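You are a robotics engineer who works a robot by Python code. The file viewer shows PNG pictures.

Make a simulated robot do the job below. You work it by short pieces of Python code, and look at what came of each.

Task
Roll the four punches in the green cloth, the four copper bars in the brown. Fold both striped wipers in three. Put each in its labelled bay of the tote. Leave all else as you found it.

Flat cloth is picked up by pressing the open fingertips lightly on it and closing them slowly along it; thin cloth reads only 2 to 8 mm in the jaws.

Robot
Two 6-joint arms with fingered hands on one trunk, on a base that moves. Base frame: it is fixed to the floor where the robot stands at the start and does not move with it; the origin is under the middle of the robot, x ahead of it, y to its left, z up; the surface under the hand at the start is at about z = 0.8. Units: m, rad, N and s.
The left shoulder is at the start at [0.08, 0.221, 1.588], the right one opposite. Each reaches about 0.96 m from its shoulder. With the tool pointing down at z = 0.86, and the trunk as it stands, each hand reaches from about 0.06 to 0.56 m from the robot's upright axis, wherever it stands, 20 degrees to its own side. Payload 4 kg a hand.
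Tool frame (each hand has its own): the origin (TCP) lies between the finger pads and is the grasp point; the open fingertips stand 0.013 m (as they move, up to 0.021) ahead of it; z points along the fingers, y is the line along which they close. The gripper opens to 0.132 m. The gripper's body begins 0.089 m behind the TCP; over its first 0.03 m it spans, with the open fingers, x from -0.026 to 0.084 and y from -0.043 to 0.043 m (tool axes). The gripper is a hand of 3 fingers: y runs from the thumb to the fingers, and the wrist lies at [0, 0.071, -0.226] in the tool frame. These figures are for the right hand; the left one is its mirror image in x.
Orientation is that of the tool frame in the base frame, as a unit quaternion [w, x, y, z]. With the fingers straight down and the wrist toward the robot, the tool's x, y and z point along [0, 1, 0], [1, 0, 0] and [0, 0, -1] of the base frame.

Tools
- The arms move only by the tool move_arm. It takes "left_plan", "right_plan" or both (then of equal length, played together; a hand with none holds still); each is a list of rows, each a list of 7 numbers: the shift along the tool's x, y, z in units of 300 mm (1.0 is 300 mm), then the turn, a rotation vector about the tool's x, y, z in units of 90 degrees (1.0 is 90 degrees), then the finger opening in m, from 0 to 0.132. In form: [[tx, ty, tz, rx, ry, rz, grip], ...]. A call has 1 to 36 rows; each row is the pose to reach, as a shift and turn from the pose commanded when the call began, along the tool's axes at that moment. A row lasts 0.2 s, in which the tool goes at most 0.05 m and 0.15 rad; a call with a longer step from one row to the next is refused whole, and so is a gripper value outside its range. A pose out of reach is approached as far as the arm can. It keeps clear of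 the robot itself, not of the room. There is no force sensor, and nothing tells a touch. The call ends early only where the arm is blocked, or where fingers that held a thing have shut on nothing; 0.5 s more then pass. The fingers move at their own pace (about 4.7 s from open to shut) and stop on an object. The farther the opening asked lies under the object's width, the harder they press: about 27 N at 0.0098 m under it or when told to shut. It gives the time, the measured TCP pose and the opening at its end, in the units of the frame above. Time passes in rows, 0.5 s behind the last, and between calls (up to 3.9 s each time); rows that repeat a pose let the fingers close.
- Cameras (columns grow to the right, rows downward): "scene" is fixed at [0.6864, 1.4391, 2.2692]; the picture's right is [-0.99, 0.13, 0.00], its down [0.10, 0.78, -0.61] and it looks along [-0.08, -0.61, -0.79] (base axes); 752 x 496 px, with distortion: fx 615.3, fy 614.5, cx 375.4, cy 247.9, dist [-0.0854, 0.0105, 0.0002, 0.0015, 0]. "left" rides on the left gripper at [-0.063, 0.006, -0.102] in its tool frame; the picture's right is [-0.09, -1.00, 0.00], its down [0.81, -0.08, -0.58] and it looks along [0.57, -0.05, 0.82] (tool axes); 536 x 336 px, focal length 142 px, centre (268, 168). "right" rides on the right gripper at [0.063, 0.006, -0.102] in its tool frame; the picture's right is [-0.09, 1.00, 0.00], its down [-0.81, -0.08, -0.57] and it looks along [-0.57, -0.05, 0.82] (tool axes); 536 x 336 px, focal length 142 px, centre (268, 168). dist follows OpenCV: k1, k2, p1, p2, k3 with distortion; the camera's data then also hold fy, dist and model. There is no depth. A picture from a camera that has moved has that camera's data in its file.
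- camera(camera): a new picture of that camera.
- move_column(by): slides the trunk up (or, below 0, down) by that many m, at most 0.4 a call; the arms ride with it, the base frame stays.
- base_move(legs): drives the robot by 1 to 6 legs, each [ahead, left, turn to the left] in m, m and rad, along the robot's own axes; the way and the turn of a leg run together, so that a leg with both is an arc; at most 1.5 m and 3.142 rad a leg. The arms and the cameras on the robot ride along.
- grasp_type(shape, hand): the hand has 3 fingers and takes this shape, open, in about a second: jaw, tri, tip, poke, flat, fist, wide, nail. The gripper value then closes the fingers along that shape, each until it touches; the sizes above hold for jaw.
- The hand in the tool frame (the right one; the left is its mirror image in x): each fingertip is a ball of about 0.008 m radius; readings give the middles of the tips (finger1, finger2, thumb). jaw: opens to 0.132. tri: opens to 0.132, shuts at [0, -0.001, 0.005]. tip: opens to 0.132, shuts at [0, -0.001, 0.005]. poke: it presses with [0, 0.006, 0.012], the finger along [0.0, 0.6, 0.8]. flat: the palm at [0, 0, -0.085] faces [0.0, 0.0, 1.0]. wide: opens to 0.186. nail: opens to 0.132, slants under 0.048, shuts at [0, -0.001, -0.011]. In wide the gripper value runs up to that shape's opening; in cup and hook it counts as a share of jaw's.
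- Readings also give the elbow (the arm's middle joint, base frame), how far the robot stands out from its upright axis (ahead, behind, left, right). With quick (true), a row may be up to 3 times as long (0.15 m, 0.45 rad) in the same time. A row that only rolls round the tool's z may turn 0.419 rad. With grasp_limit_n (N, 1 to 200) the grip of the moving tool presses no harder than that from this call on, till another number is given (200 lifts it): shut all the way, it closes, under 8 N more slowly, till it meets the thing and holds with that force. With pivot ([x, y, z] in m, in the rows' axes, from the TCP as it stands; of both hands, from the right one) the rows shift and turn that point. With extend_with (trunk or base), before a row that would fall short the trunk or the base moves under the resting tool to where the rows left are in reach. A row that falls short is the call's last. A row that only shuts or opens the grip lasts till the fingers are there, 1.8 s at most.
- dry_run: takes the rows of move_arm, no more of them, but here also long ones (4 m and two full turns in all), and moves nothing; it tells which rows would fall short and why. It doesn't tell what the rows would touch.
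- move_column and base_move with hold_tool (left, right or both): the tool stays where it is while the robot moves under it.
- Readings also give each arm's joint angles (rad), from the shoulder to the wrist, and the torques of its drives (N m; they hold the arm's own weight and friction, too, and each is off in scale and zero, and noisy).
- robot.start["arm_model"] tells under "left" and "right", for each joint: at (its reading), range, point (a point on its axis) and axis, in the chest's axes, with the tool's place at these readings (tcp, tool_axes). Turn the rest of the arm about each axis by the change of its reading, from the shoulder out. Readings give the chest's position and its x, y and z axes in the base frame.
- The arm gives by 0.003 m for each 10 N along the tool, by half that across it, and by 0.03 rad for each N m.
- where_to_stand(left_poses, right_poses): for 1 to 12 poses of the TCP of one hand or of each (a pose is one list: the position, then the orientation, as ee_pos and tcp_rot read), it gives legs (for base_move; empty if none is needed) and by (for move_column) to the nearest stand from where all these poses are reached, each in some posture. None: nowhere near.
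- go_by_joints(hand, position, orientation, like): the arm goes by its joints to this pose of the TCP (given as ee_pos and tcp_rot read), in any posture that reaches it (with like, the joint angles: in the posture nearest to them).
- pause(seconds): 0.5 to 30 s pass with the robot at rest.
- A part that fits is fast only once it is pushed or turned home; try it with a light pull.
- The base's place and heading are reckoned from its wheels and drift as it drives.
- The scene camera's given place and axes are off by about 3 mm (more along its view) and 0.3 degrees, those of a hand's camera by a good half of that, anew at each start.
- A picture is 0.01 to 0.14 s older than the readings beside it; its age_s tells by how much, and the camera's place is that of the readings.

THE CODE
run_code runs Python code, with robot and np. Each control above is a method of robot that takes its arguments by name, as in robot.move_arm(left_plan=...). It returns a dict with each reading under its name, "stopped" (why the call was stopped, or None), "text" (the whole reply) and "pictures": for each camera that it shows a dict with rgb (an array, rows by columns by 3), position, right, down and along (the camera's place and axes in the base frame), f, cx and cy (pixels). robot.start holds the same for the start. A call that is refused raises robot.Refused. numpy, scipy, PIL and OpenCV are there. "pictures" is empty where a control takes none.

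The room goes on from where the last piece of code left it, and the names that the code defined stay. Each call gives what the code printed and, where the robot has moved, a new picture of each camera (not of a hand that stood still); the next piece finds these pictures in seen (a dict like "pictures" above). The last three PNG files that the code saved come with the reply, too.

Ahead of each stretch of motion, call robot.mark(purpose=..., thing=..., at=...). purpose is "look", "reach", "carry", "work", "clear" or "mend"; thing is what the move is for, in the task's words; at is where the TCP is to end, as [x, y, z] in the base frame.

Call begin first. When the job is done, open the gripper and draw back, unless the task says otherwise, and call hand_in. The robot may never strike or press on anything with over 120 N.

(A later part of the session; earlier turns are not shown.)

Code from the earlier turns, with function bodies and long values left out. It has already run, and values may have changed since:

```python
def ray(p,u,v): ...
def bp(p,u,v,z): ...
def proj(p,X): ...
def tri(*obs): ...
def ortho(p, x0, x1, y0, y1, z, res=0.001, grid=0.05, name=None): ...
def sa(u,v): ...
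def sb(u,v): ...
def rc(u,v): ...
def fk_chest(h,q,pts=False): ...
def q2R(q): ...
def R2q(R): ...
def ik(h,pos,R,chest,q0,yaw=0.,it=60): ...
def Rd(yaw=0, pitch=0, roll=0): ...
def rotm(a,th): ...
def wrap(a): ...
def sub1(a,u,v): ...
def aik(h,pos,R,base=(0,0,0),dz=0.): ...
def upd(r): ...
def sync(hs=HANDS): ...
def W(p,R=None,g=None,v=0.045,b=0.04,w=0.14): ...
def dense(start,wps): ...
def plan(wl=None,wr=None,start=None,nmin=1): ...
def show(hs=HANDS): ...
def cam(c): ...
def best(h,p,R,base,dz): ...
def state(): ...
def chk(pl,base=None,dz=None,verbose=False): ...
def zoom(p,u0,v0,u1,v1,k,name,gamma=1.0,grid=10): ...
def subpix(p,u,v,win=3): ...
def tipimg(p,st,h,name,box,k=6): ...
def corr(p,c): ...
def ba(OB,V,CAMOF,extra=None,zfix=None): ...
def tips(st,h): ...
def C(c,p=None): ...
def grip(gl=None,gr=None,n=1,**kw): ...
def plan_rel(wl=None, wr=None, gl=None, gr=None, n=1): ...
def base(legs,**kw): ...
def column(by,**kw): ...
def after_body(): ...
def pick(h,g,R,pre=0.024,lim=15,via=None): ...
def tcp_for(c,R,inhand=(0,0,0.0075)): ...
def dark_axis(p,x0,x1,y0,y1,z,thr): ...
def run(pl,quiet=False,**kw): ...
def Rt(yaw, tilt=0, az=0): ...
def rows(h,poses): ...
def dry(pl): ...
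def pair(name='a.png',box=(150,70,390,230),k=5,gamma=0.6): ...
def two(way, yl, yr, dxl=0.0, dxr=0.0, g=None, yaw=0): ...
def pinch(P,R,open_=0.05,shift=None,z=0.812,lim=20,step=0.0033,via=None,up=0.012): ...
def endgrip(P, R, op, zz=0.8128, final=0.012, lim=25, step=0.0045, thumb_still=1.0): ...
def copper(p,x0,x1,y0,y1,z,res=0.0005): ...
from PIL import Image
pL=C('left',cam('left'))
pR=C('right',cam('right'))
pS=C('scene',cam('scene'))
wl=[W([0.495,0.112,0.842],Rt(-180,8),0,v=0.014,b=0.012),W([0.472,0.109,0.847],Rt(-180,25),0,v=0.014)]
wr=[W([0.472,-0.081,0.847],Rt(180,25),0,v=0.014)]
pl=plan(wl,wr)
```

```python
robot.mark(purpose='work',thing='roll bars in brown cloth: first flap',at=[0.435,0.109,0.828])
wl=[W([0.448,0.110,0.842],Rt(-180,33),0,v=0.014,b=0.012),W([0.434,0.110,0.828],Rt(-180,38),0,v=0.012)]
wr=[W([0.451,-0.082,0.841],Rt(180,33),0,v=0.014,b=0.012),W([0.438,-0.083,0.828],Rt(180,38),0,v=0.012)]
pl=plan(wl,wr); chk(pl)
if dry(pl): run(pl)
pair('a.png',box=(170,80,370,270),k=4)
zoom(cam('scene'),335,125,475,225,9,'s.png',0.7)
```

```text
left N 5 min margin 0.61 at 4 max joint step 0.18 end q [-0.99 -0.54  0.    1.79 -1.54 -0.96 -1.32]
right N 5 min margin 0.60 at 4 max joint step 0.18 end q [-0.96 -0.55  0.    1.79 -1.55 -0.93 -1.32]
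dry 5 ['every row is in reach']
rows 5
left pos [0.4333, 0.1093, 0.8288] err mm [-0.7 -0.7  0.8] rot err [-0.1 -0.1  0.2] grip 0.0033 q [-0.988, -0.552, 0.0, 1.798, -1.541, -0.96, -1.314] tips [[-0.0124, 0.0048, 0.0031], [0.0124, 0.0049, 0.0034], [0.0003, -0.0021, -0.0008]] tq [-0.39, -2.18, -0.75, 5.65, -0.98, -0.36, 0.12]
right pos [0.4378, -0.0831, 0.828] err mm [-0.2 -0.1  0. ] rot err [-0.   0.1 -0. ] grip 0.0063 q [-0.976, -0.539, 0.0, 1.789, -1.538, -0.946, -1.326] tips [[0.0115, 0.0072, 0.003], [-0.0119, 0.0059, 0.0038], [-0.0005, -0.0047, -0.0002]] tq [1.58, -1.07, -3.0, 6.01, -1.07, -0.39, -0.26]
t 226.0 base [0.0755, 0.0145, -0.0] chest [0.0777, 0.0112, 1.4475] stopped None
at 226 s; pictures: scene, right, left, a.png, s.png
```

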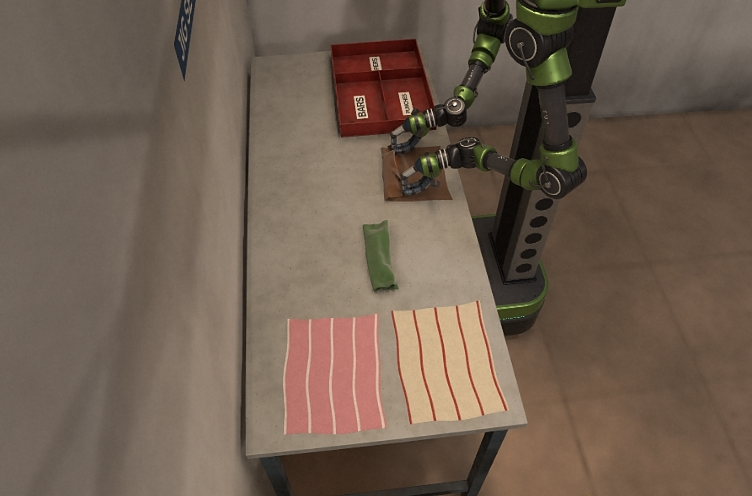

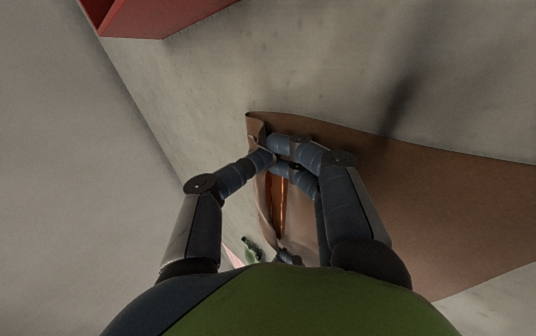

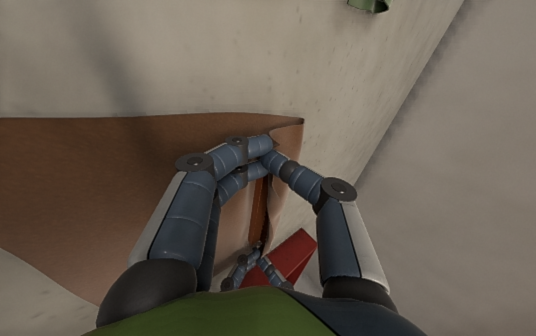

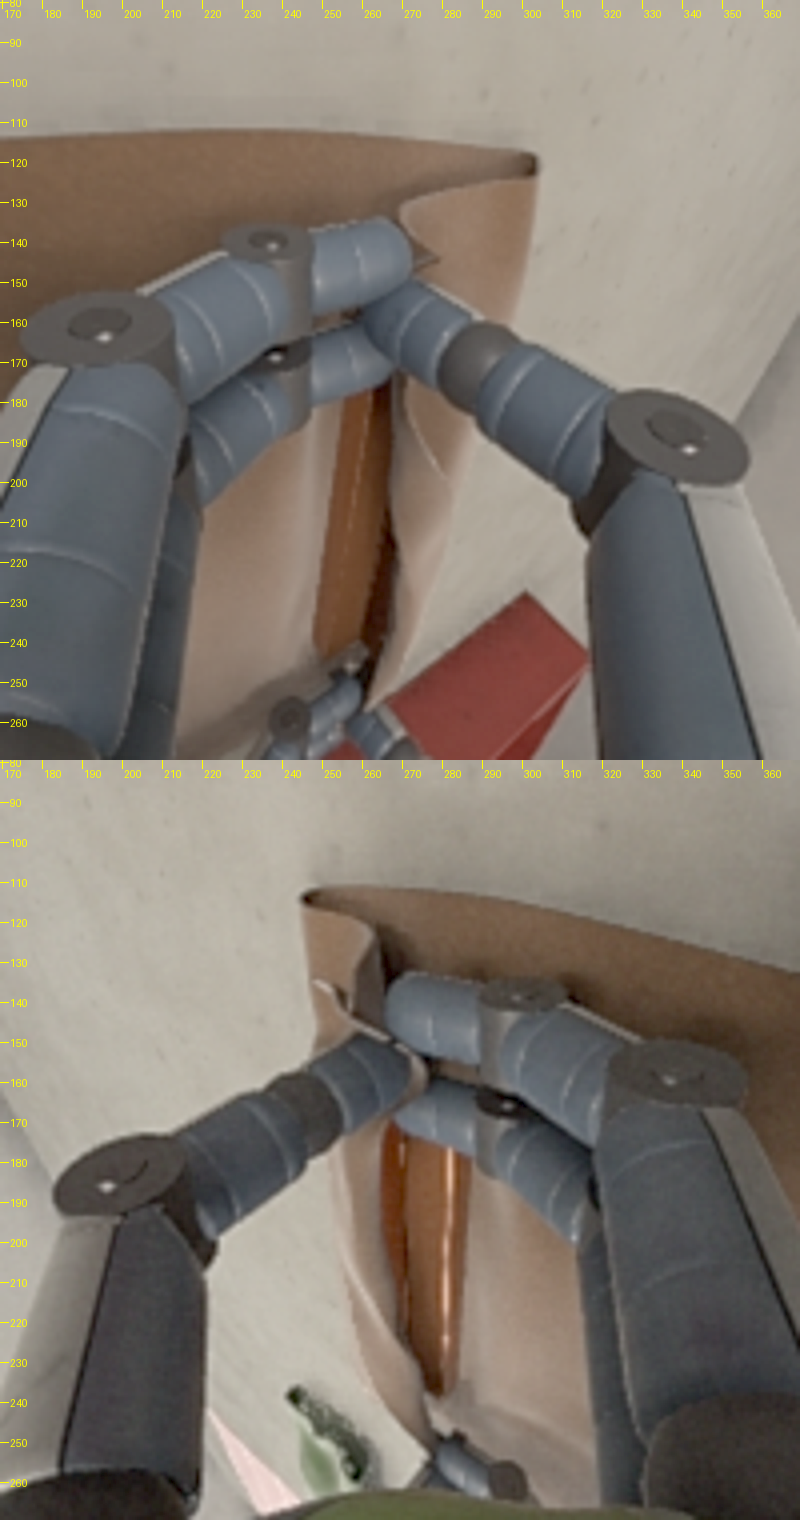

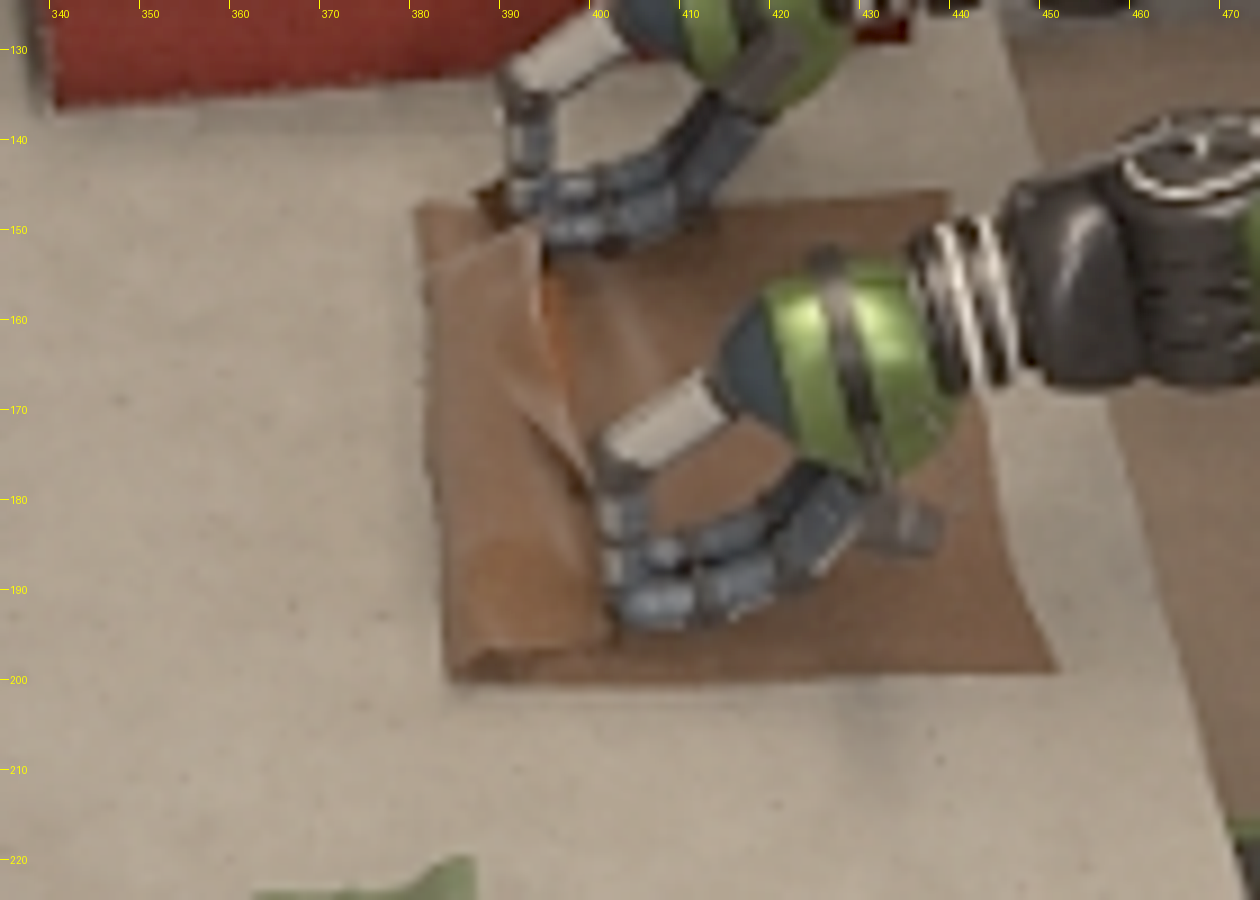

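```python
robot.mark(purpose='work',thing='roll bars in brown cloth: first flap',at=[0.427,0.111,0.827])
pl=plan([W([0.427,0.1115,0.827],Rt(-180,38),0,v=0.008)],[W([0.430,-0.0845,0.827],Rt(180,38),0,v=0.008)])
run(pl,quiet=True)
robot.mark(purpose='clear',thing='first flap of brown cloth',at=[0.34,0.11,0.85])
wl=[W([0.410,0.1115,0.831],Rt(-180,34),0.018,v=0.012,b=0.01),W([0.385,0.113,0.855],Rt(-180,18),0.03,v=0.025,b=0.02),W([0.335,0.116,0.85],Rt(-180,0),0.05)]
wr=[W([0.413,-0.0845,0.831],Rt(180,34),0.018,v=0.012,b=0.01),W([0.385,-0.08,0.855],Rt(180,18),0.03,v=0.025,b=0.02),W([0.333,-0.074,0.85],Rt(180,0),0.05)]
pl=plan_rel(wl,wr,gl=0.016,gr=0.016); chk(pl)
if dry(pl): run(pl)
ortho(C('left',cam('left')),0.25,0.55,-0.16,0.2,0.802,0.0004,0.02,'l.png')
ortho(C('right',cam('right')),0.25,0.55,-0.16,0.2,0.802,0.0004,0.02,'r.png')
zoom(cam('scene'),335,125,475,225,9,'s.png',0.7)
```

```text
left N 9 min margin 0.40 at 8 max joint step 0.21 end q [-0.85 -0.6   0.    2.16 -0.56 -1.12 -2.17]
right N 9 min margin 0.41 at 8 max joint step 0.21 end q [-0.9  -0.58  0.    2.15 -0.58 -1.16 -2.12]
dry 9 ['every row is in reach']
rows 9
left pos [0.334, 0.1151, 0.8499] err mm [-1.  -0.9 -0.1] rot err [-0.  -0.  -0.2] grip 0.0498 q [-0.833, -0.611, 0.0, 2.166, -0.559, -1.11, -2.173] tips [[-0.0119, 0.0327, 0.0054], [0.0119, 0.0326, 0.0048], [0.0, -0.0338, 0.0042]] tq [0.5, -2.09, -0.69, 6.09, -0.51, 0.36, 0.17]
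right pos [0.3334, -0.0741, 0.85] err mm [ 0.4 -0.1  0. ] rot err [ 0.  -0.2  0. ] grip 0.048 q [-0.913, -0.571, 0.0, 2.147, -0.588, -1.171, -2.107] tips [[0.0123, 0.0331, 0.0048], [-0.0115, 0.033, 0.0064], [0.0005, -0.034, 0.0042]] tq [1.81, -0.65, -3.01, 6.46, -0.83, 0.24, -0.2]
t 231.0 base [0.0755, 0.0145, -0.0] chest [0.0774, 0.011, 1.4475] stopped None
at 231 s; pictures: scene, right, left, l.png, r.png, s.png
```

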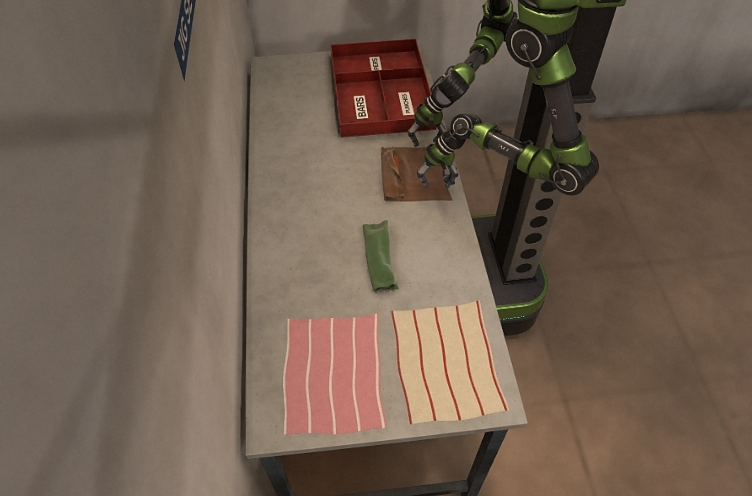

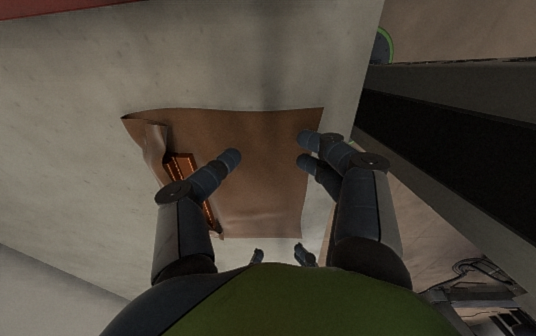

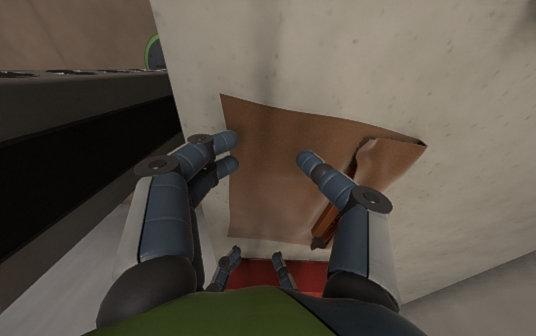

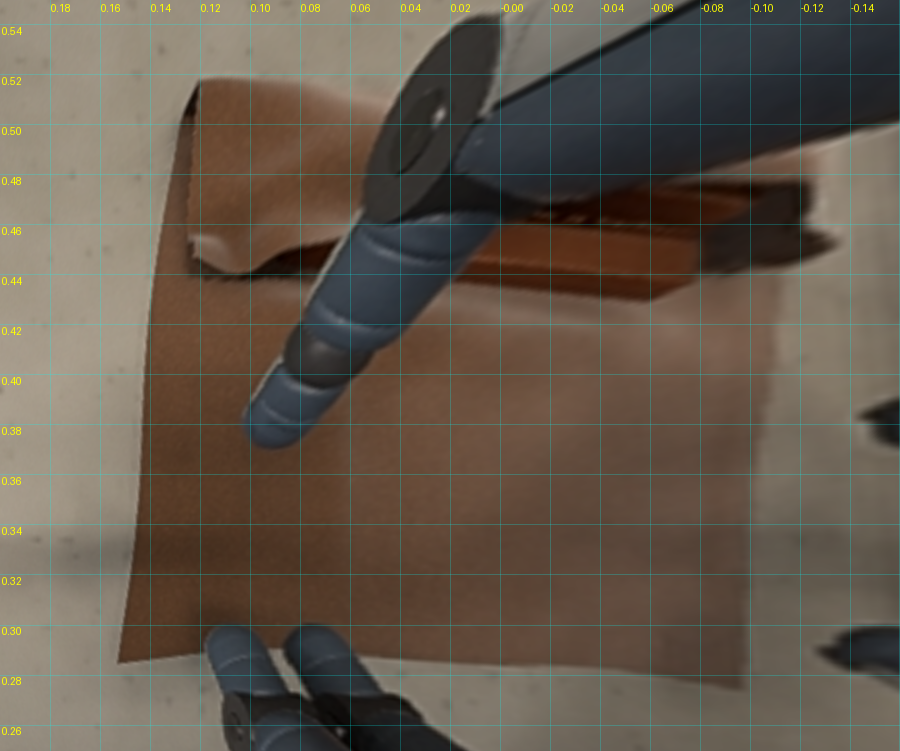

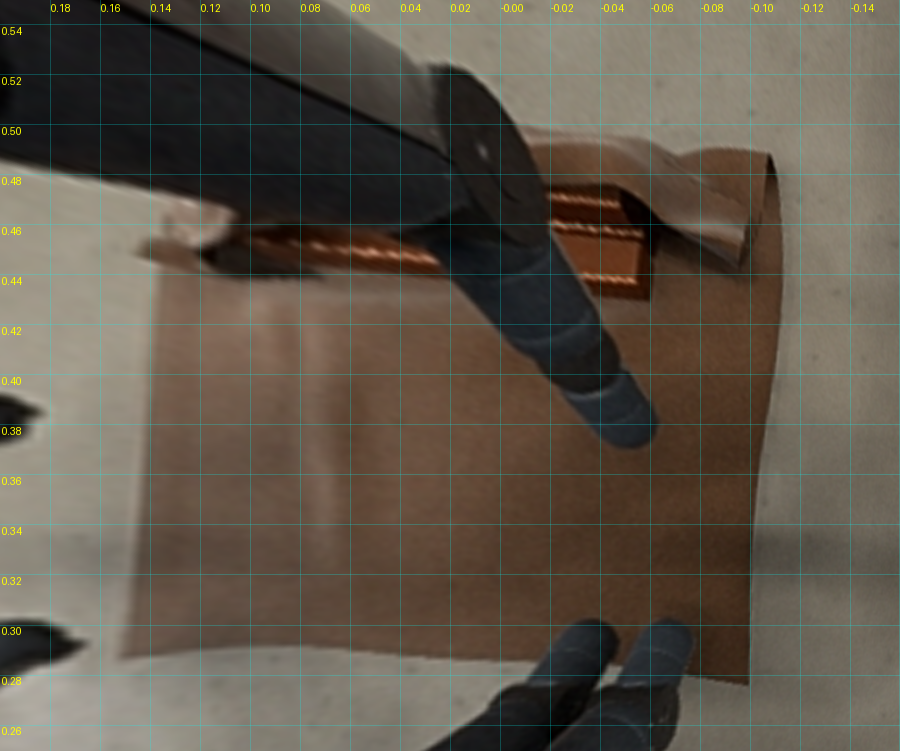

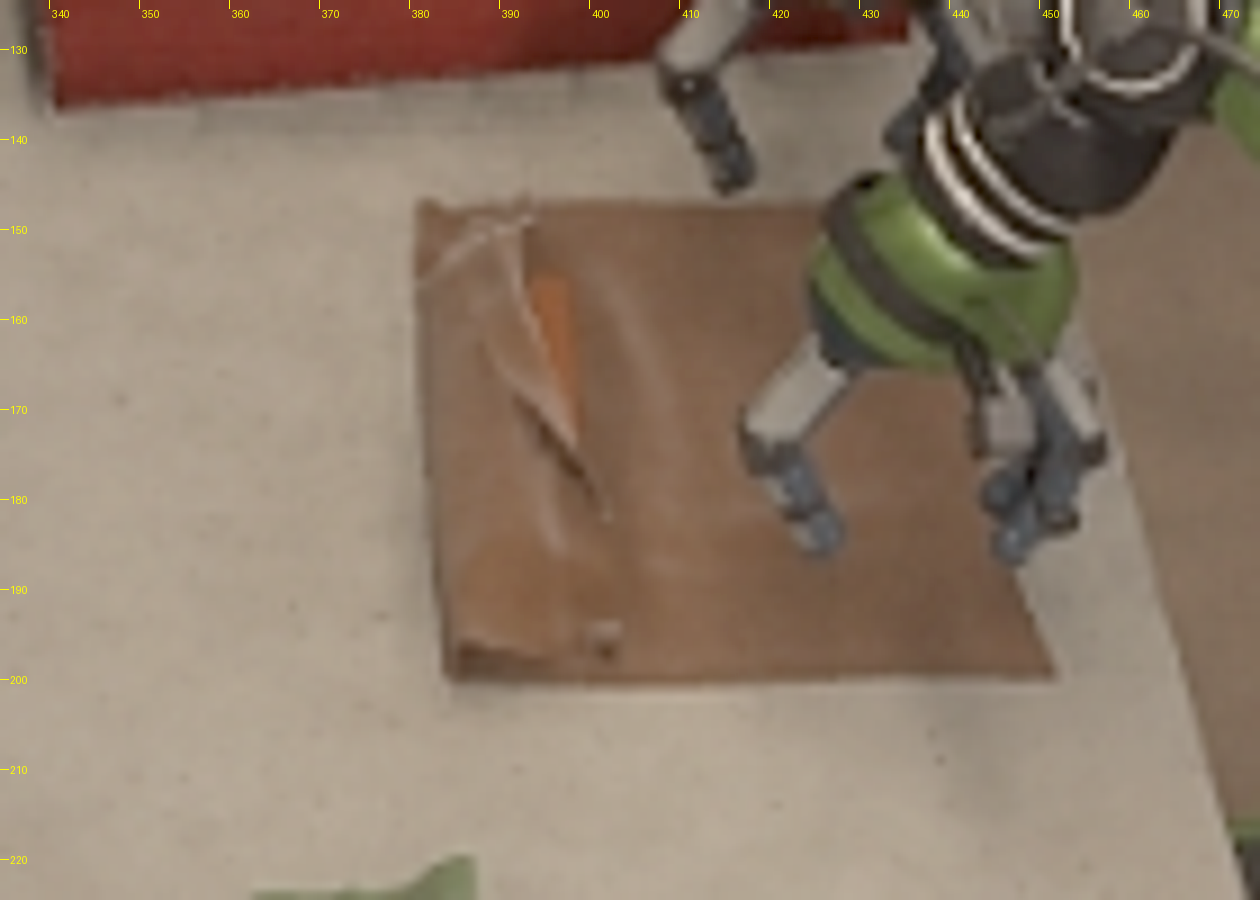

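```python
PB={'left':(0.2885+0.041,0.118),'right':(0.2795+0.041,-0.067)}
RB={'left':Rt(-180,-0.8),'right':Rt(180,-1.0)}
robot.mark(purpose='reach',thing='near edge of brown cloth',at=[0.343,0.118,0.812])
r=pinch(PB,RB,open_=0.05,shift={'left':(0.014,0),'right':(0.014,0)},z=0.812)
pair('a.png')
```

```text
rows 21
left pos [0.3427, 0.117, 0.813] err mm [-0.8 -1.   1. ] rot err [-0.   0.2 -0.2] grip 0.006 q [-0.77, -0.572, 0.0, 2.044, -0.543, -1.012, -2.19] tips [[-0.0121, 0.0054, 0.003], [0.0119, 0.0051, 0.0033], [0.0004, -0.0046, 0.0002]] tq [0.21, -2.14, -0.4, 4.85, -0.6, 0.0, 0.01]
right pos [0.334, -0.0665, 0.8124] err mm [-0.5  0.5  0.4] rot err [ 0.1  0.1 -0. ] grip 0.0075 q [-0.913, -0.531, 0.0, 2.021, -0.59, -1.107, -2.061] tips [[0.0131, 0.0057, 0.0034], [-0.0117, 0.0072, 0.0035], [0.0007, -0.0057, 0.0009]] tq [1.64, -1.7, -3.03, 5.61, -1.0, -0.15, -0.23]
t 239.6 base [0.0755, 0.0145, -0.0] chest [0.0768, 0.0111, 1.4475] stopped None
at 240 s; pictures: scene, right, left, a.png
```

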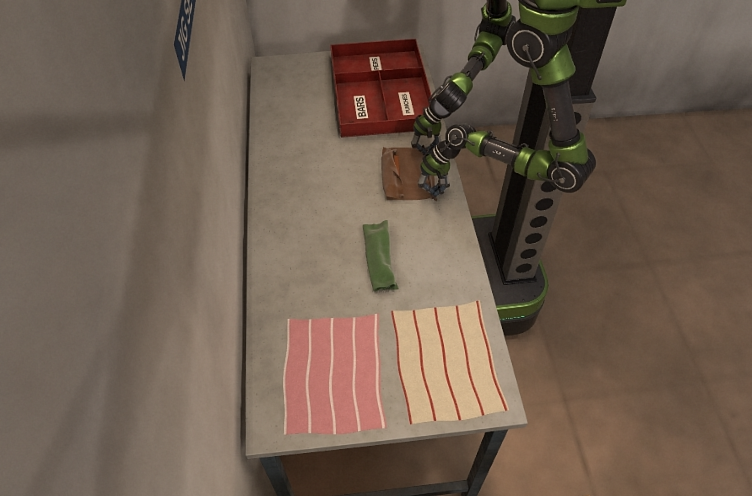

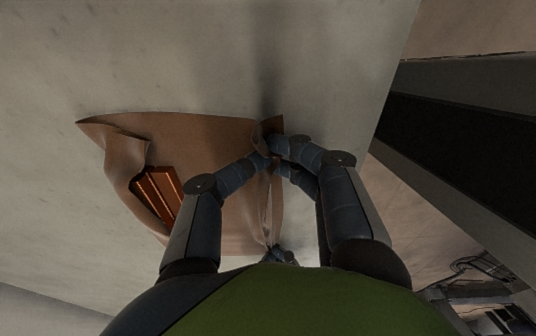

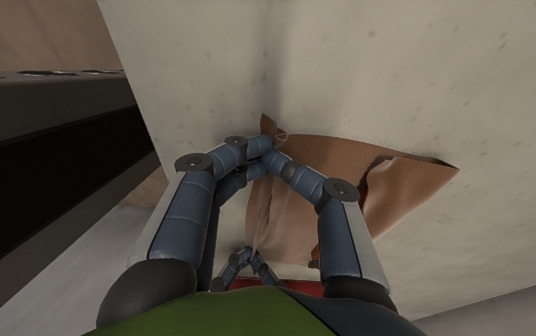

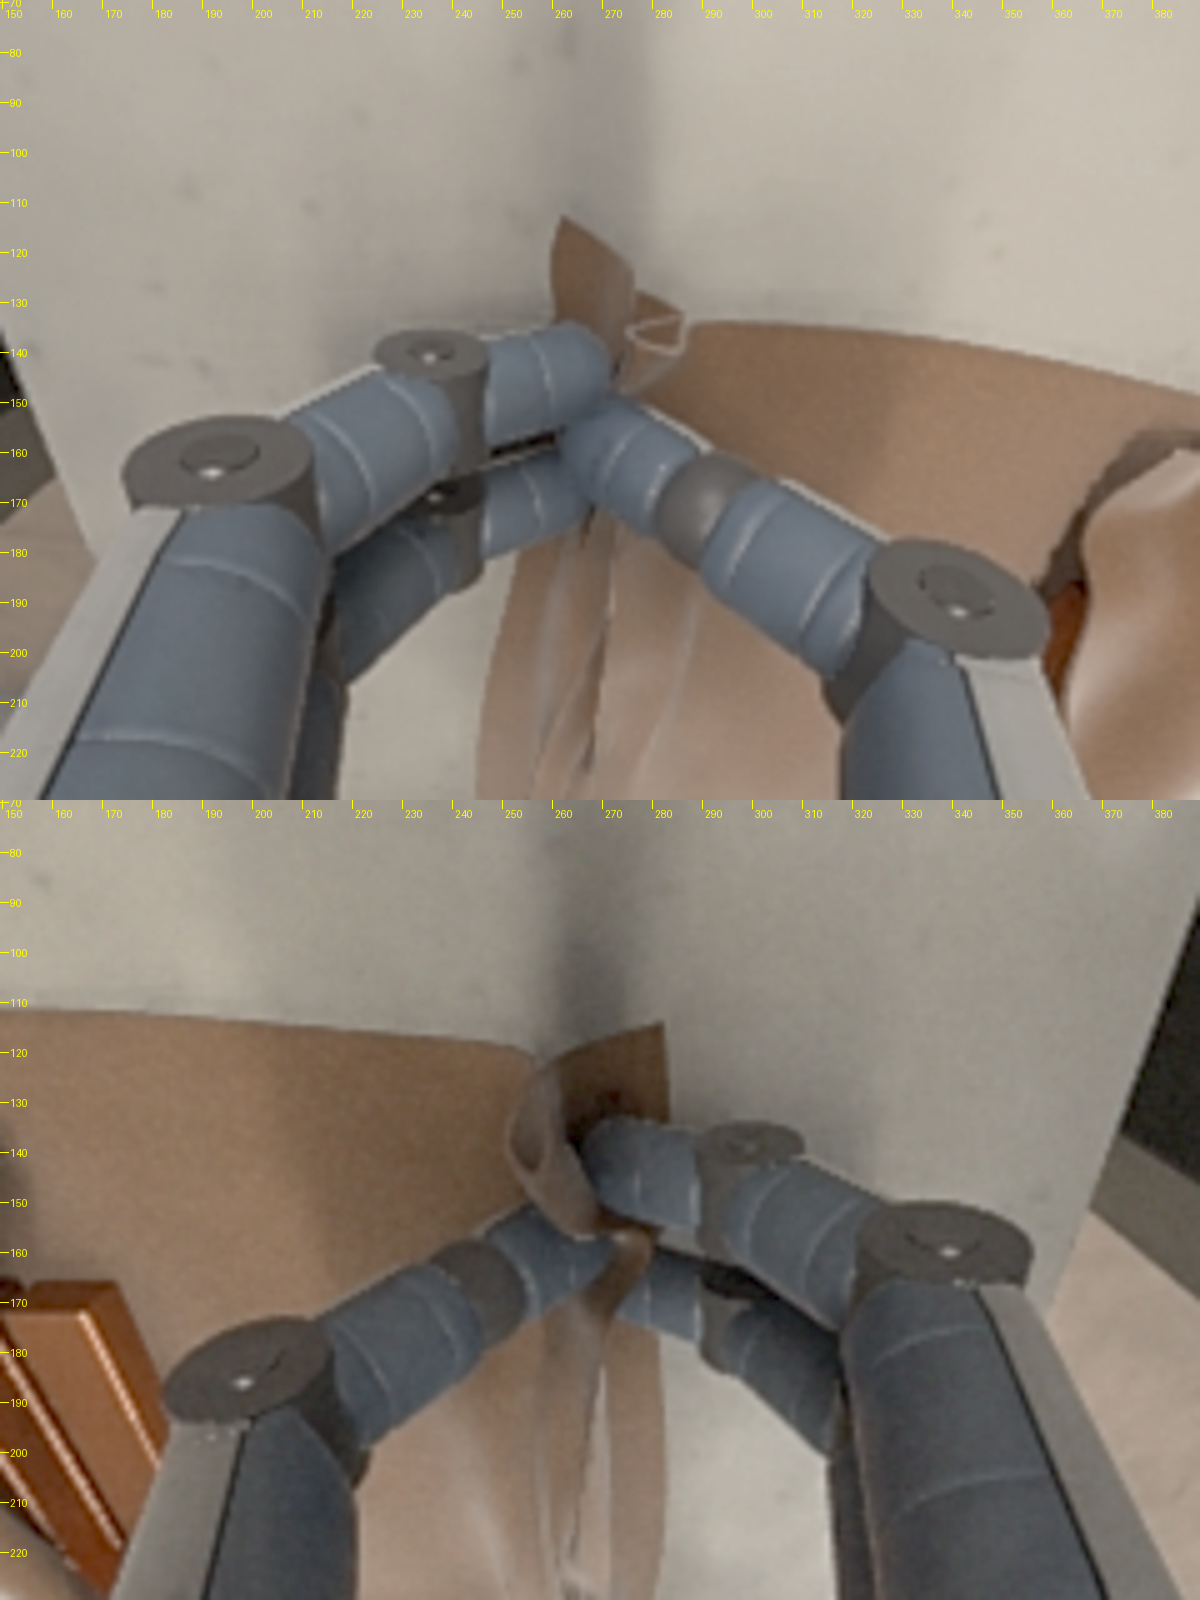

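```python
robot.mark(purpose='work',thing='roll bars in brown cloth: long flap',at=[0.50,0.107,0.872])
way=[(0.353,0.845,0,0.116,-0.067),(0.390,0.884,-2,0.112,-0.071),(0.442,0.899,-6,0.108,-0.075),(0.500,0.872,-10,0.106,-0.077)]
wl=[W([x,yl,z],Rt(-180,t),0,v=0.022,b=0.02) for x,z,t,yl,yr in way]
wr=[W([x-0.009,yr,z],Rt(180,t),0,v=0.022,b=0.02) for x,z,t,yl,yr in way]
pl=plan(wl,wr); chk(pl)
if dry(pl): run(pl)
pair('a.png',box=(150,80,390,270),k=4)
zoom(cam('scene'),335,125,475,225,9,'s.png',0.7)
```

```text
left N 10 min margin 0.26 at 9 max joint step 0.10 end q [-0.4  -0.11  0.    1.9  -0.2  -1.3  -2.74]
right N 10 min margin 0.27 at 9 max joint step 0.11 end q [-0.4  -0.14  0.    1.92 -0.2  -1.3  -2.74]
dry 10 ['every row is in reach']
rows 10
left pos [0.5004, 0.1059, 0.8717] err mm [ 0.4 -0.1 -0.3] rot err [ 0.2 -0.1 -0. ] grip 0.0009 q [-0.387, -0.119, 0.0, 1.904, -0.199, -1.297, -2.751] tips [[-0.0124, 0.0047, 0.0037], [0.012, 0.0048, 0.0042], [0.0002, -0.0062, 0.0023]] tq [-0.18, 6.59, -0.58, 6.35, -0.24, 0.28, 0.1]
right pos [0.4905, -0.0776, 0.8719] err mm [-0.5 -0.6 -0.1] rot err [-0.2 -0.2  0.1] grip 0.0075 q [-0.415, -0.136, 0.0, 1.922, -0.215, -1.304, -2.723] tips [[0.0131, 0.0057, 0.0034], [-0.0124, 0.0061, 0.0026], [0.0, -0.0046, -0.0001]] tq [1.26, 6.55, -3.2, 7.22, -0.69, 0.21, -0.13]
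t 243.1 base [0.0755, 0.0145, -0.0] chest [0.0789, 0.011, 1.4475] stopped None
at 243 s; pictures: scene, right, left, a.png, s.png
```

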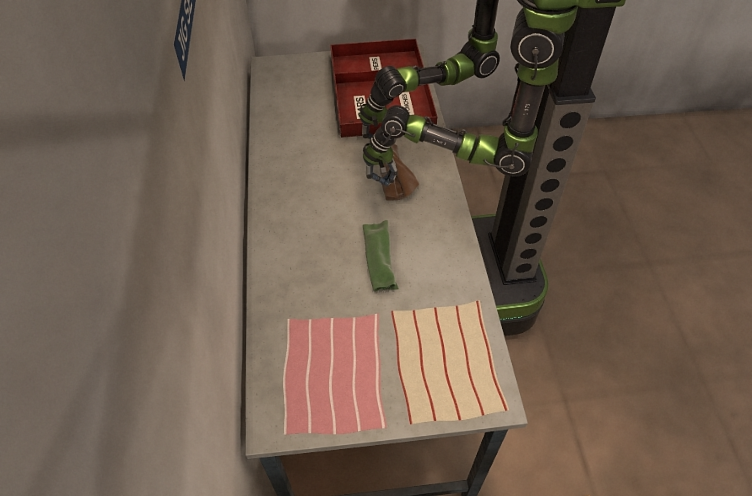

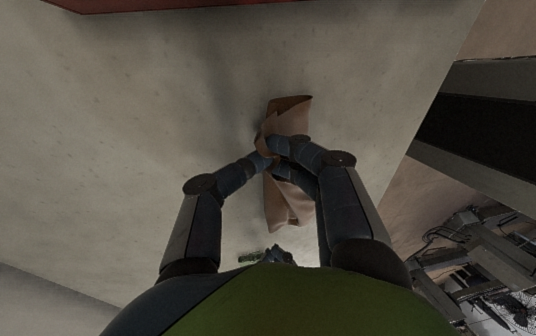

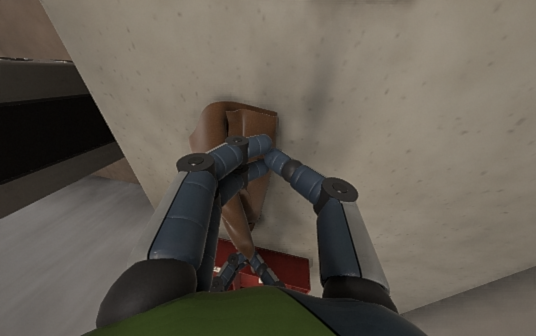

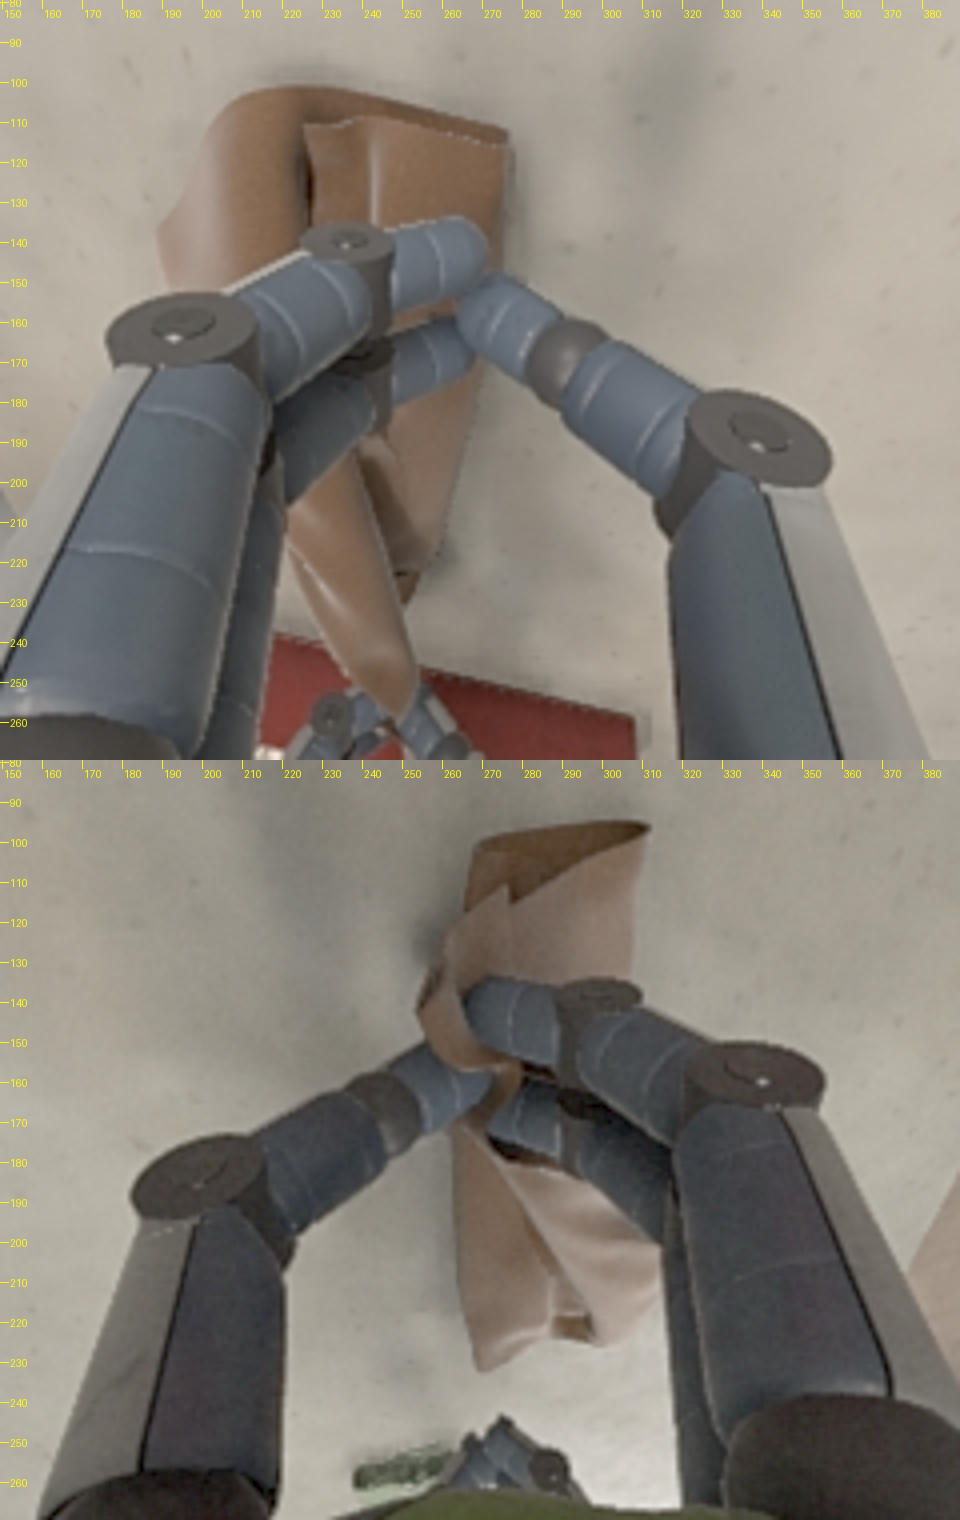

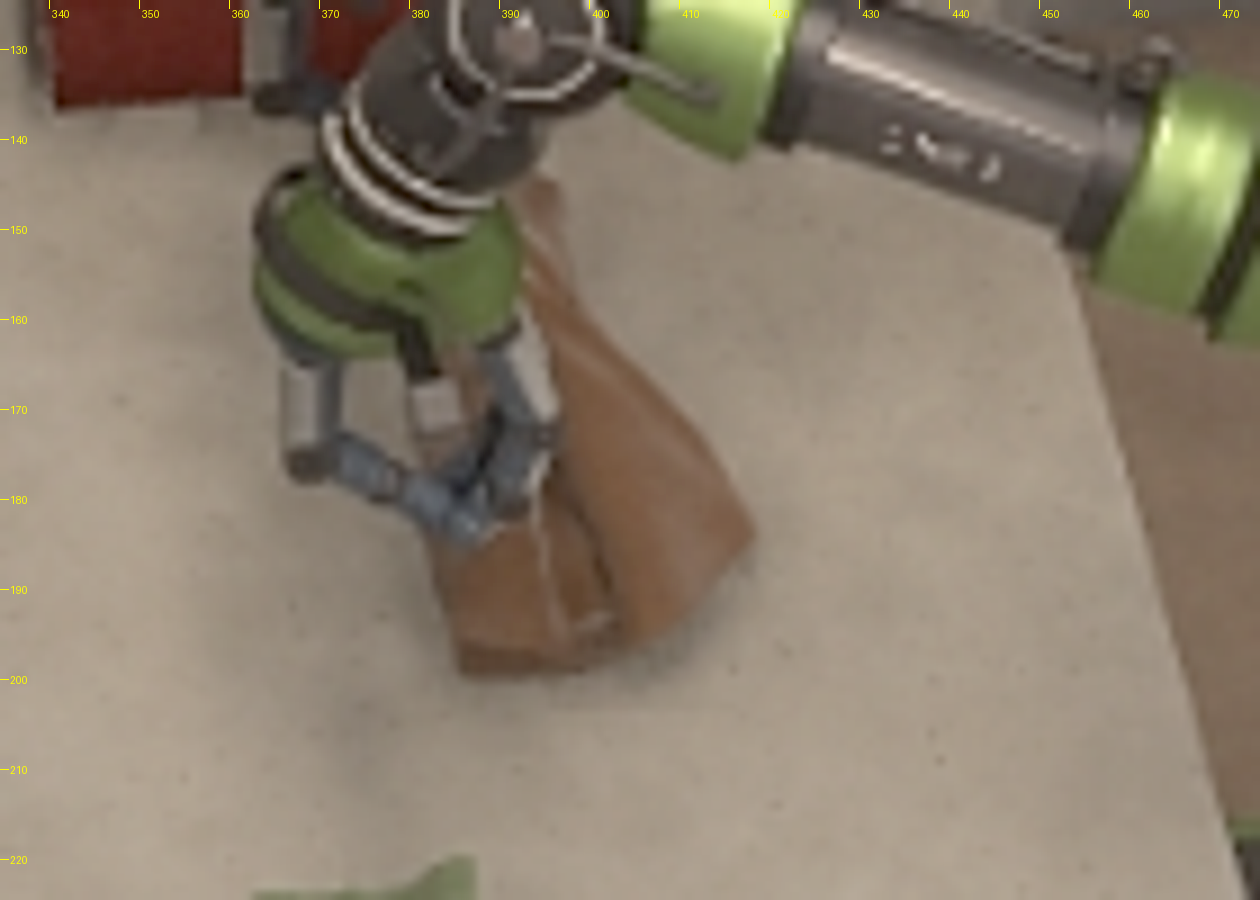

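```python
pL=C('left',cam('left')); pR=C('right',cam('right')); pS=C('scene',cam('scene'))
ortho(pL,0.34,0.56,-0.13,0.17,0.806,0.00025,0.02,'l.png')
a=zoom(pR,255,165,335,245,12,None,0.6,5); b=zoom(pS,375,135,430,210,13,None,0.7,5)
M=Image.new('RGB',(a.width+b.width,max(a.height,b.height))); M.paste(a,(0,0)); M.paste(b,(a.width,0)); M.save('a.png')
zoom(pL,175,90,295,265,7,'r.png',0.6)
```

```text
at 243 s; pictures: l.png, a.png, r.png
```

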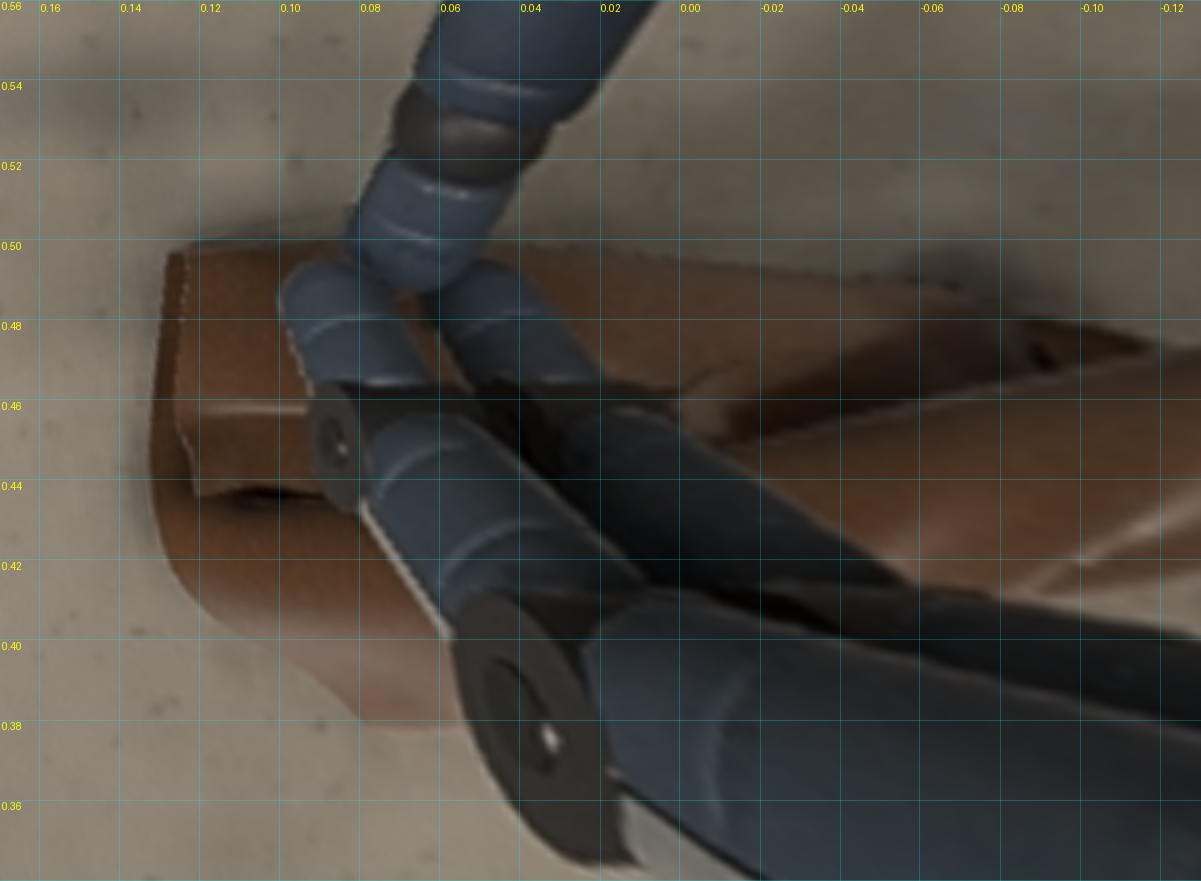

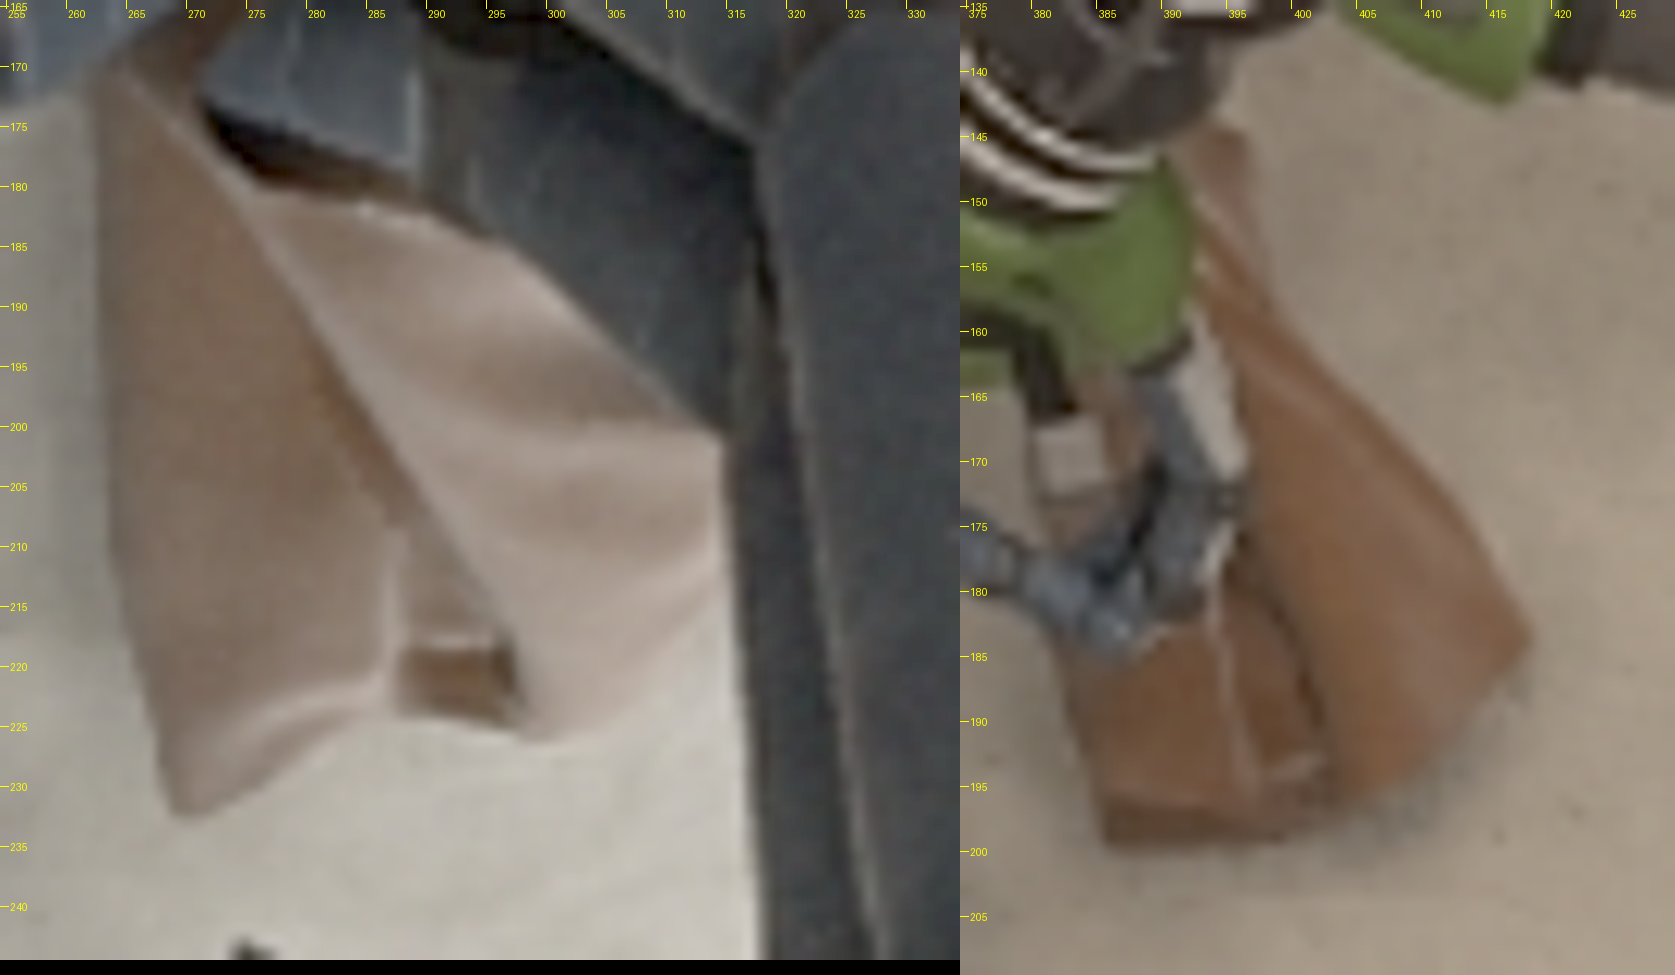

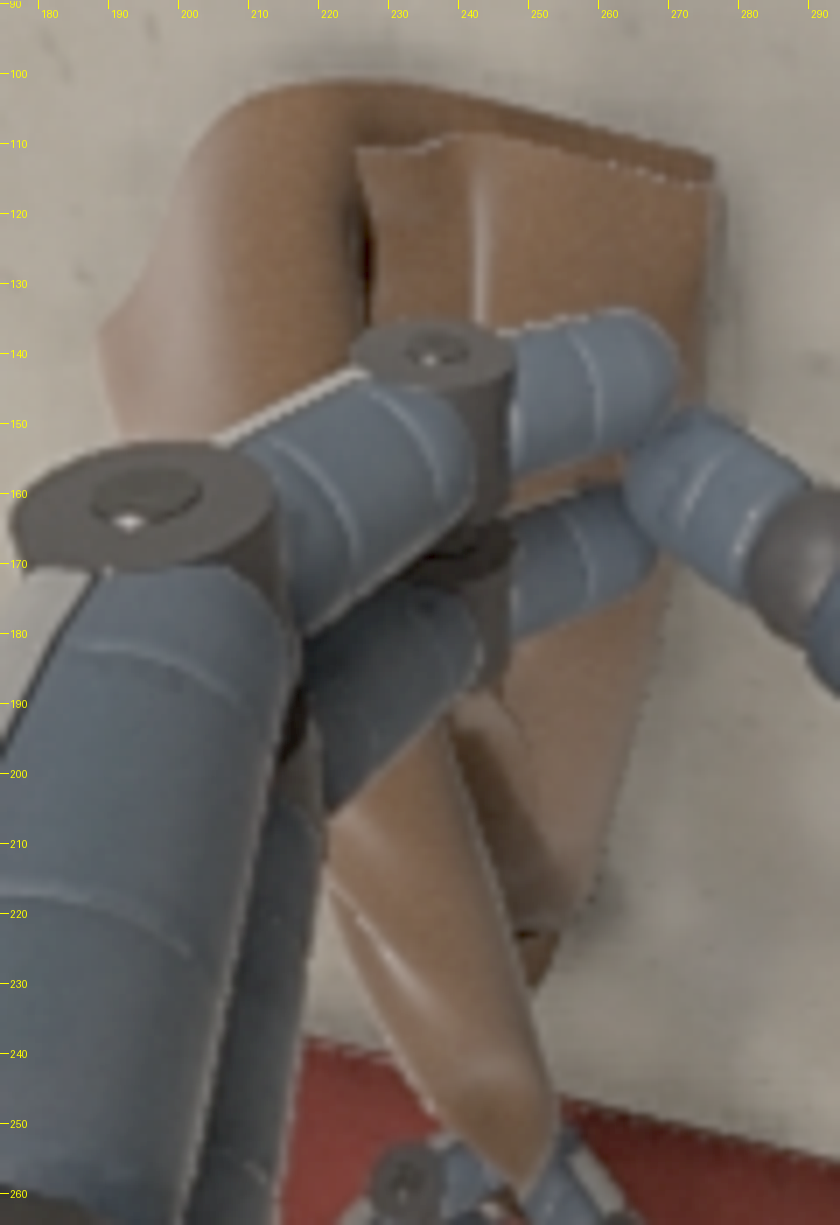

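```python
X,e=tri((pL,188.3,137),(pS,418.3,183.5)); print(X,e,proj(pR,X))
for z in (0.802,0.815,0.83,0.845): print(z,bp(pL,188.3,137,z),bp(pS,418.3,183.5,z), bp(pL,200,113,z), bp(pS,410,192.5,z))
print(bp(pS,385.3,199.6,0.803),bp(pL,276.5,112,0.803))
ortho(pS,0.34,0.56,-0.13,0.17,0.812,0.00025,0.02,'s.png')
ortho(pR,0.34,0.56,-0.13,0.17,0.812,0.00025,0.02,'r.png')
```

```text
[0.3789 0.0779 0.8083] [0.0018, 0.0018] [327.42   200.6392]
0.802 [0.3755 0.0763 0.802 ] [0.3765 0.0697 0.802 ] [0.4001 0.1127 0.802 ] [0.4098 0.106  0.802 ]
0.815 [0.386  0.0833 0.815 ] [0.3792 0.0818 0.815 ] [0.4087 0.1169 0.815 ] [0.4122 0.1178 0.815 ]
0.83 [0.398  0.0913 0.83  ] [0.3824 0.0958 0.83  ] [0.4186 0.1217 0.83  ] [0.4151 0.1314 0.83  ]
0.845 [0.4101 0.0993 0.845 ] [0.3856 0.1098 0.845 ] [0.4284 0.1265 0.845 ] [0.4179 0.1451 0.845 ]
[0.4933 0.1277 0.803 ] [0.4963 0.1274 0.803 ]
at 243 s; pictures: s.png, r.png
```

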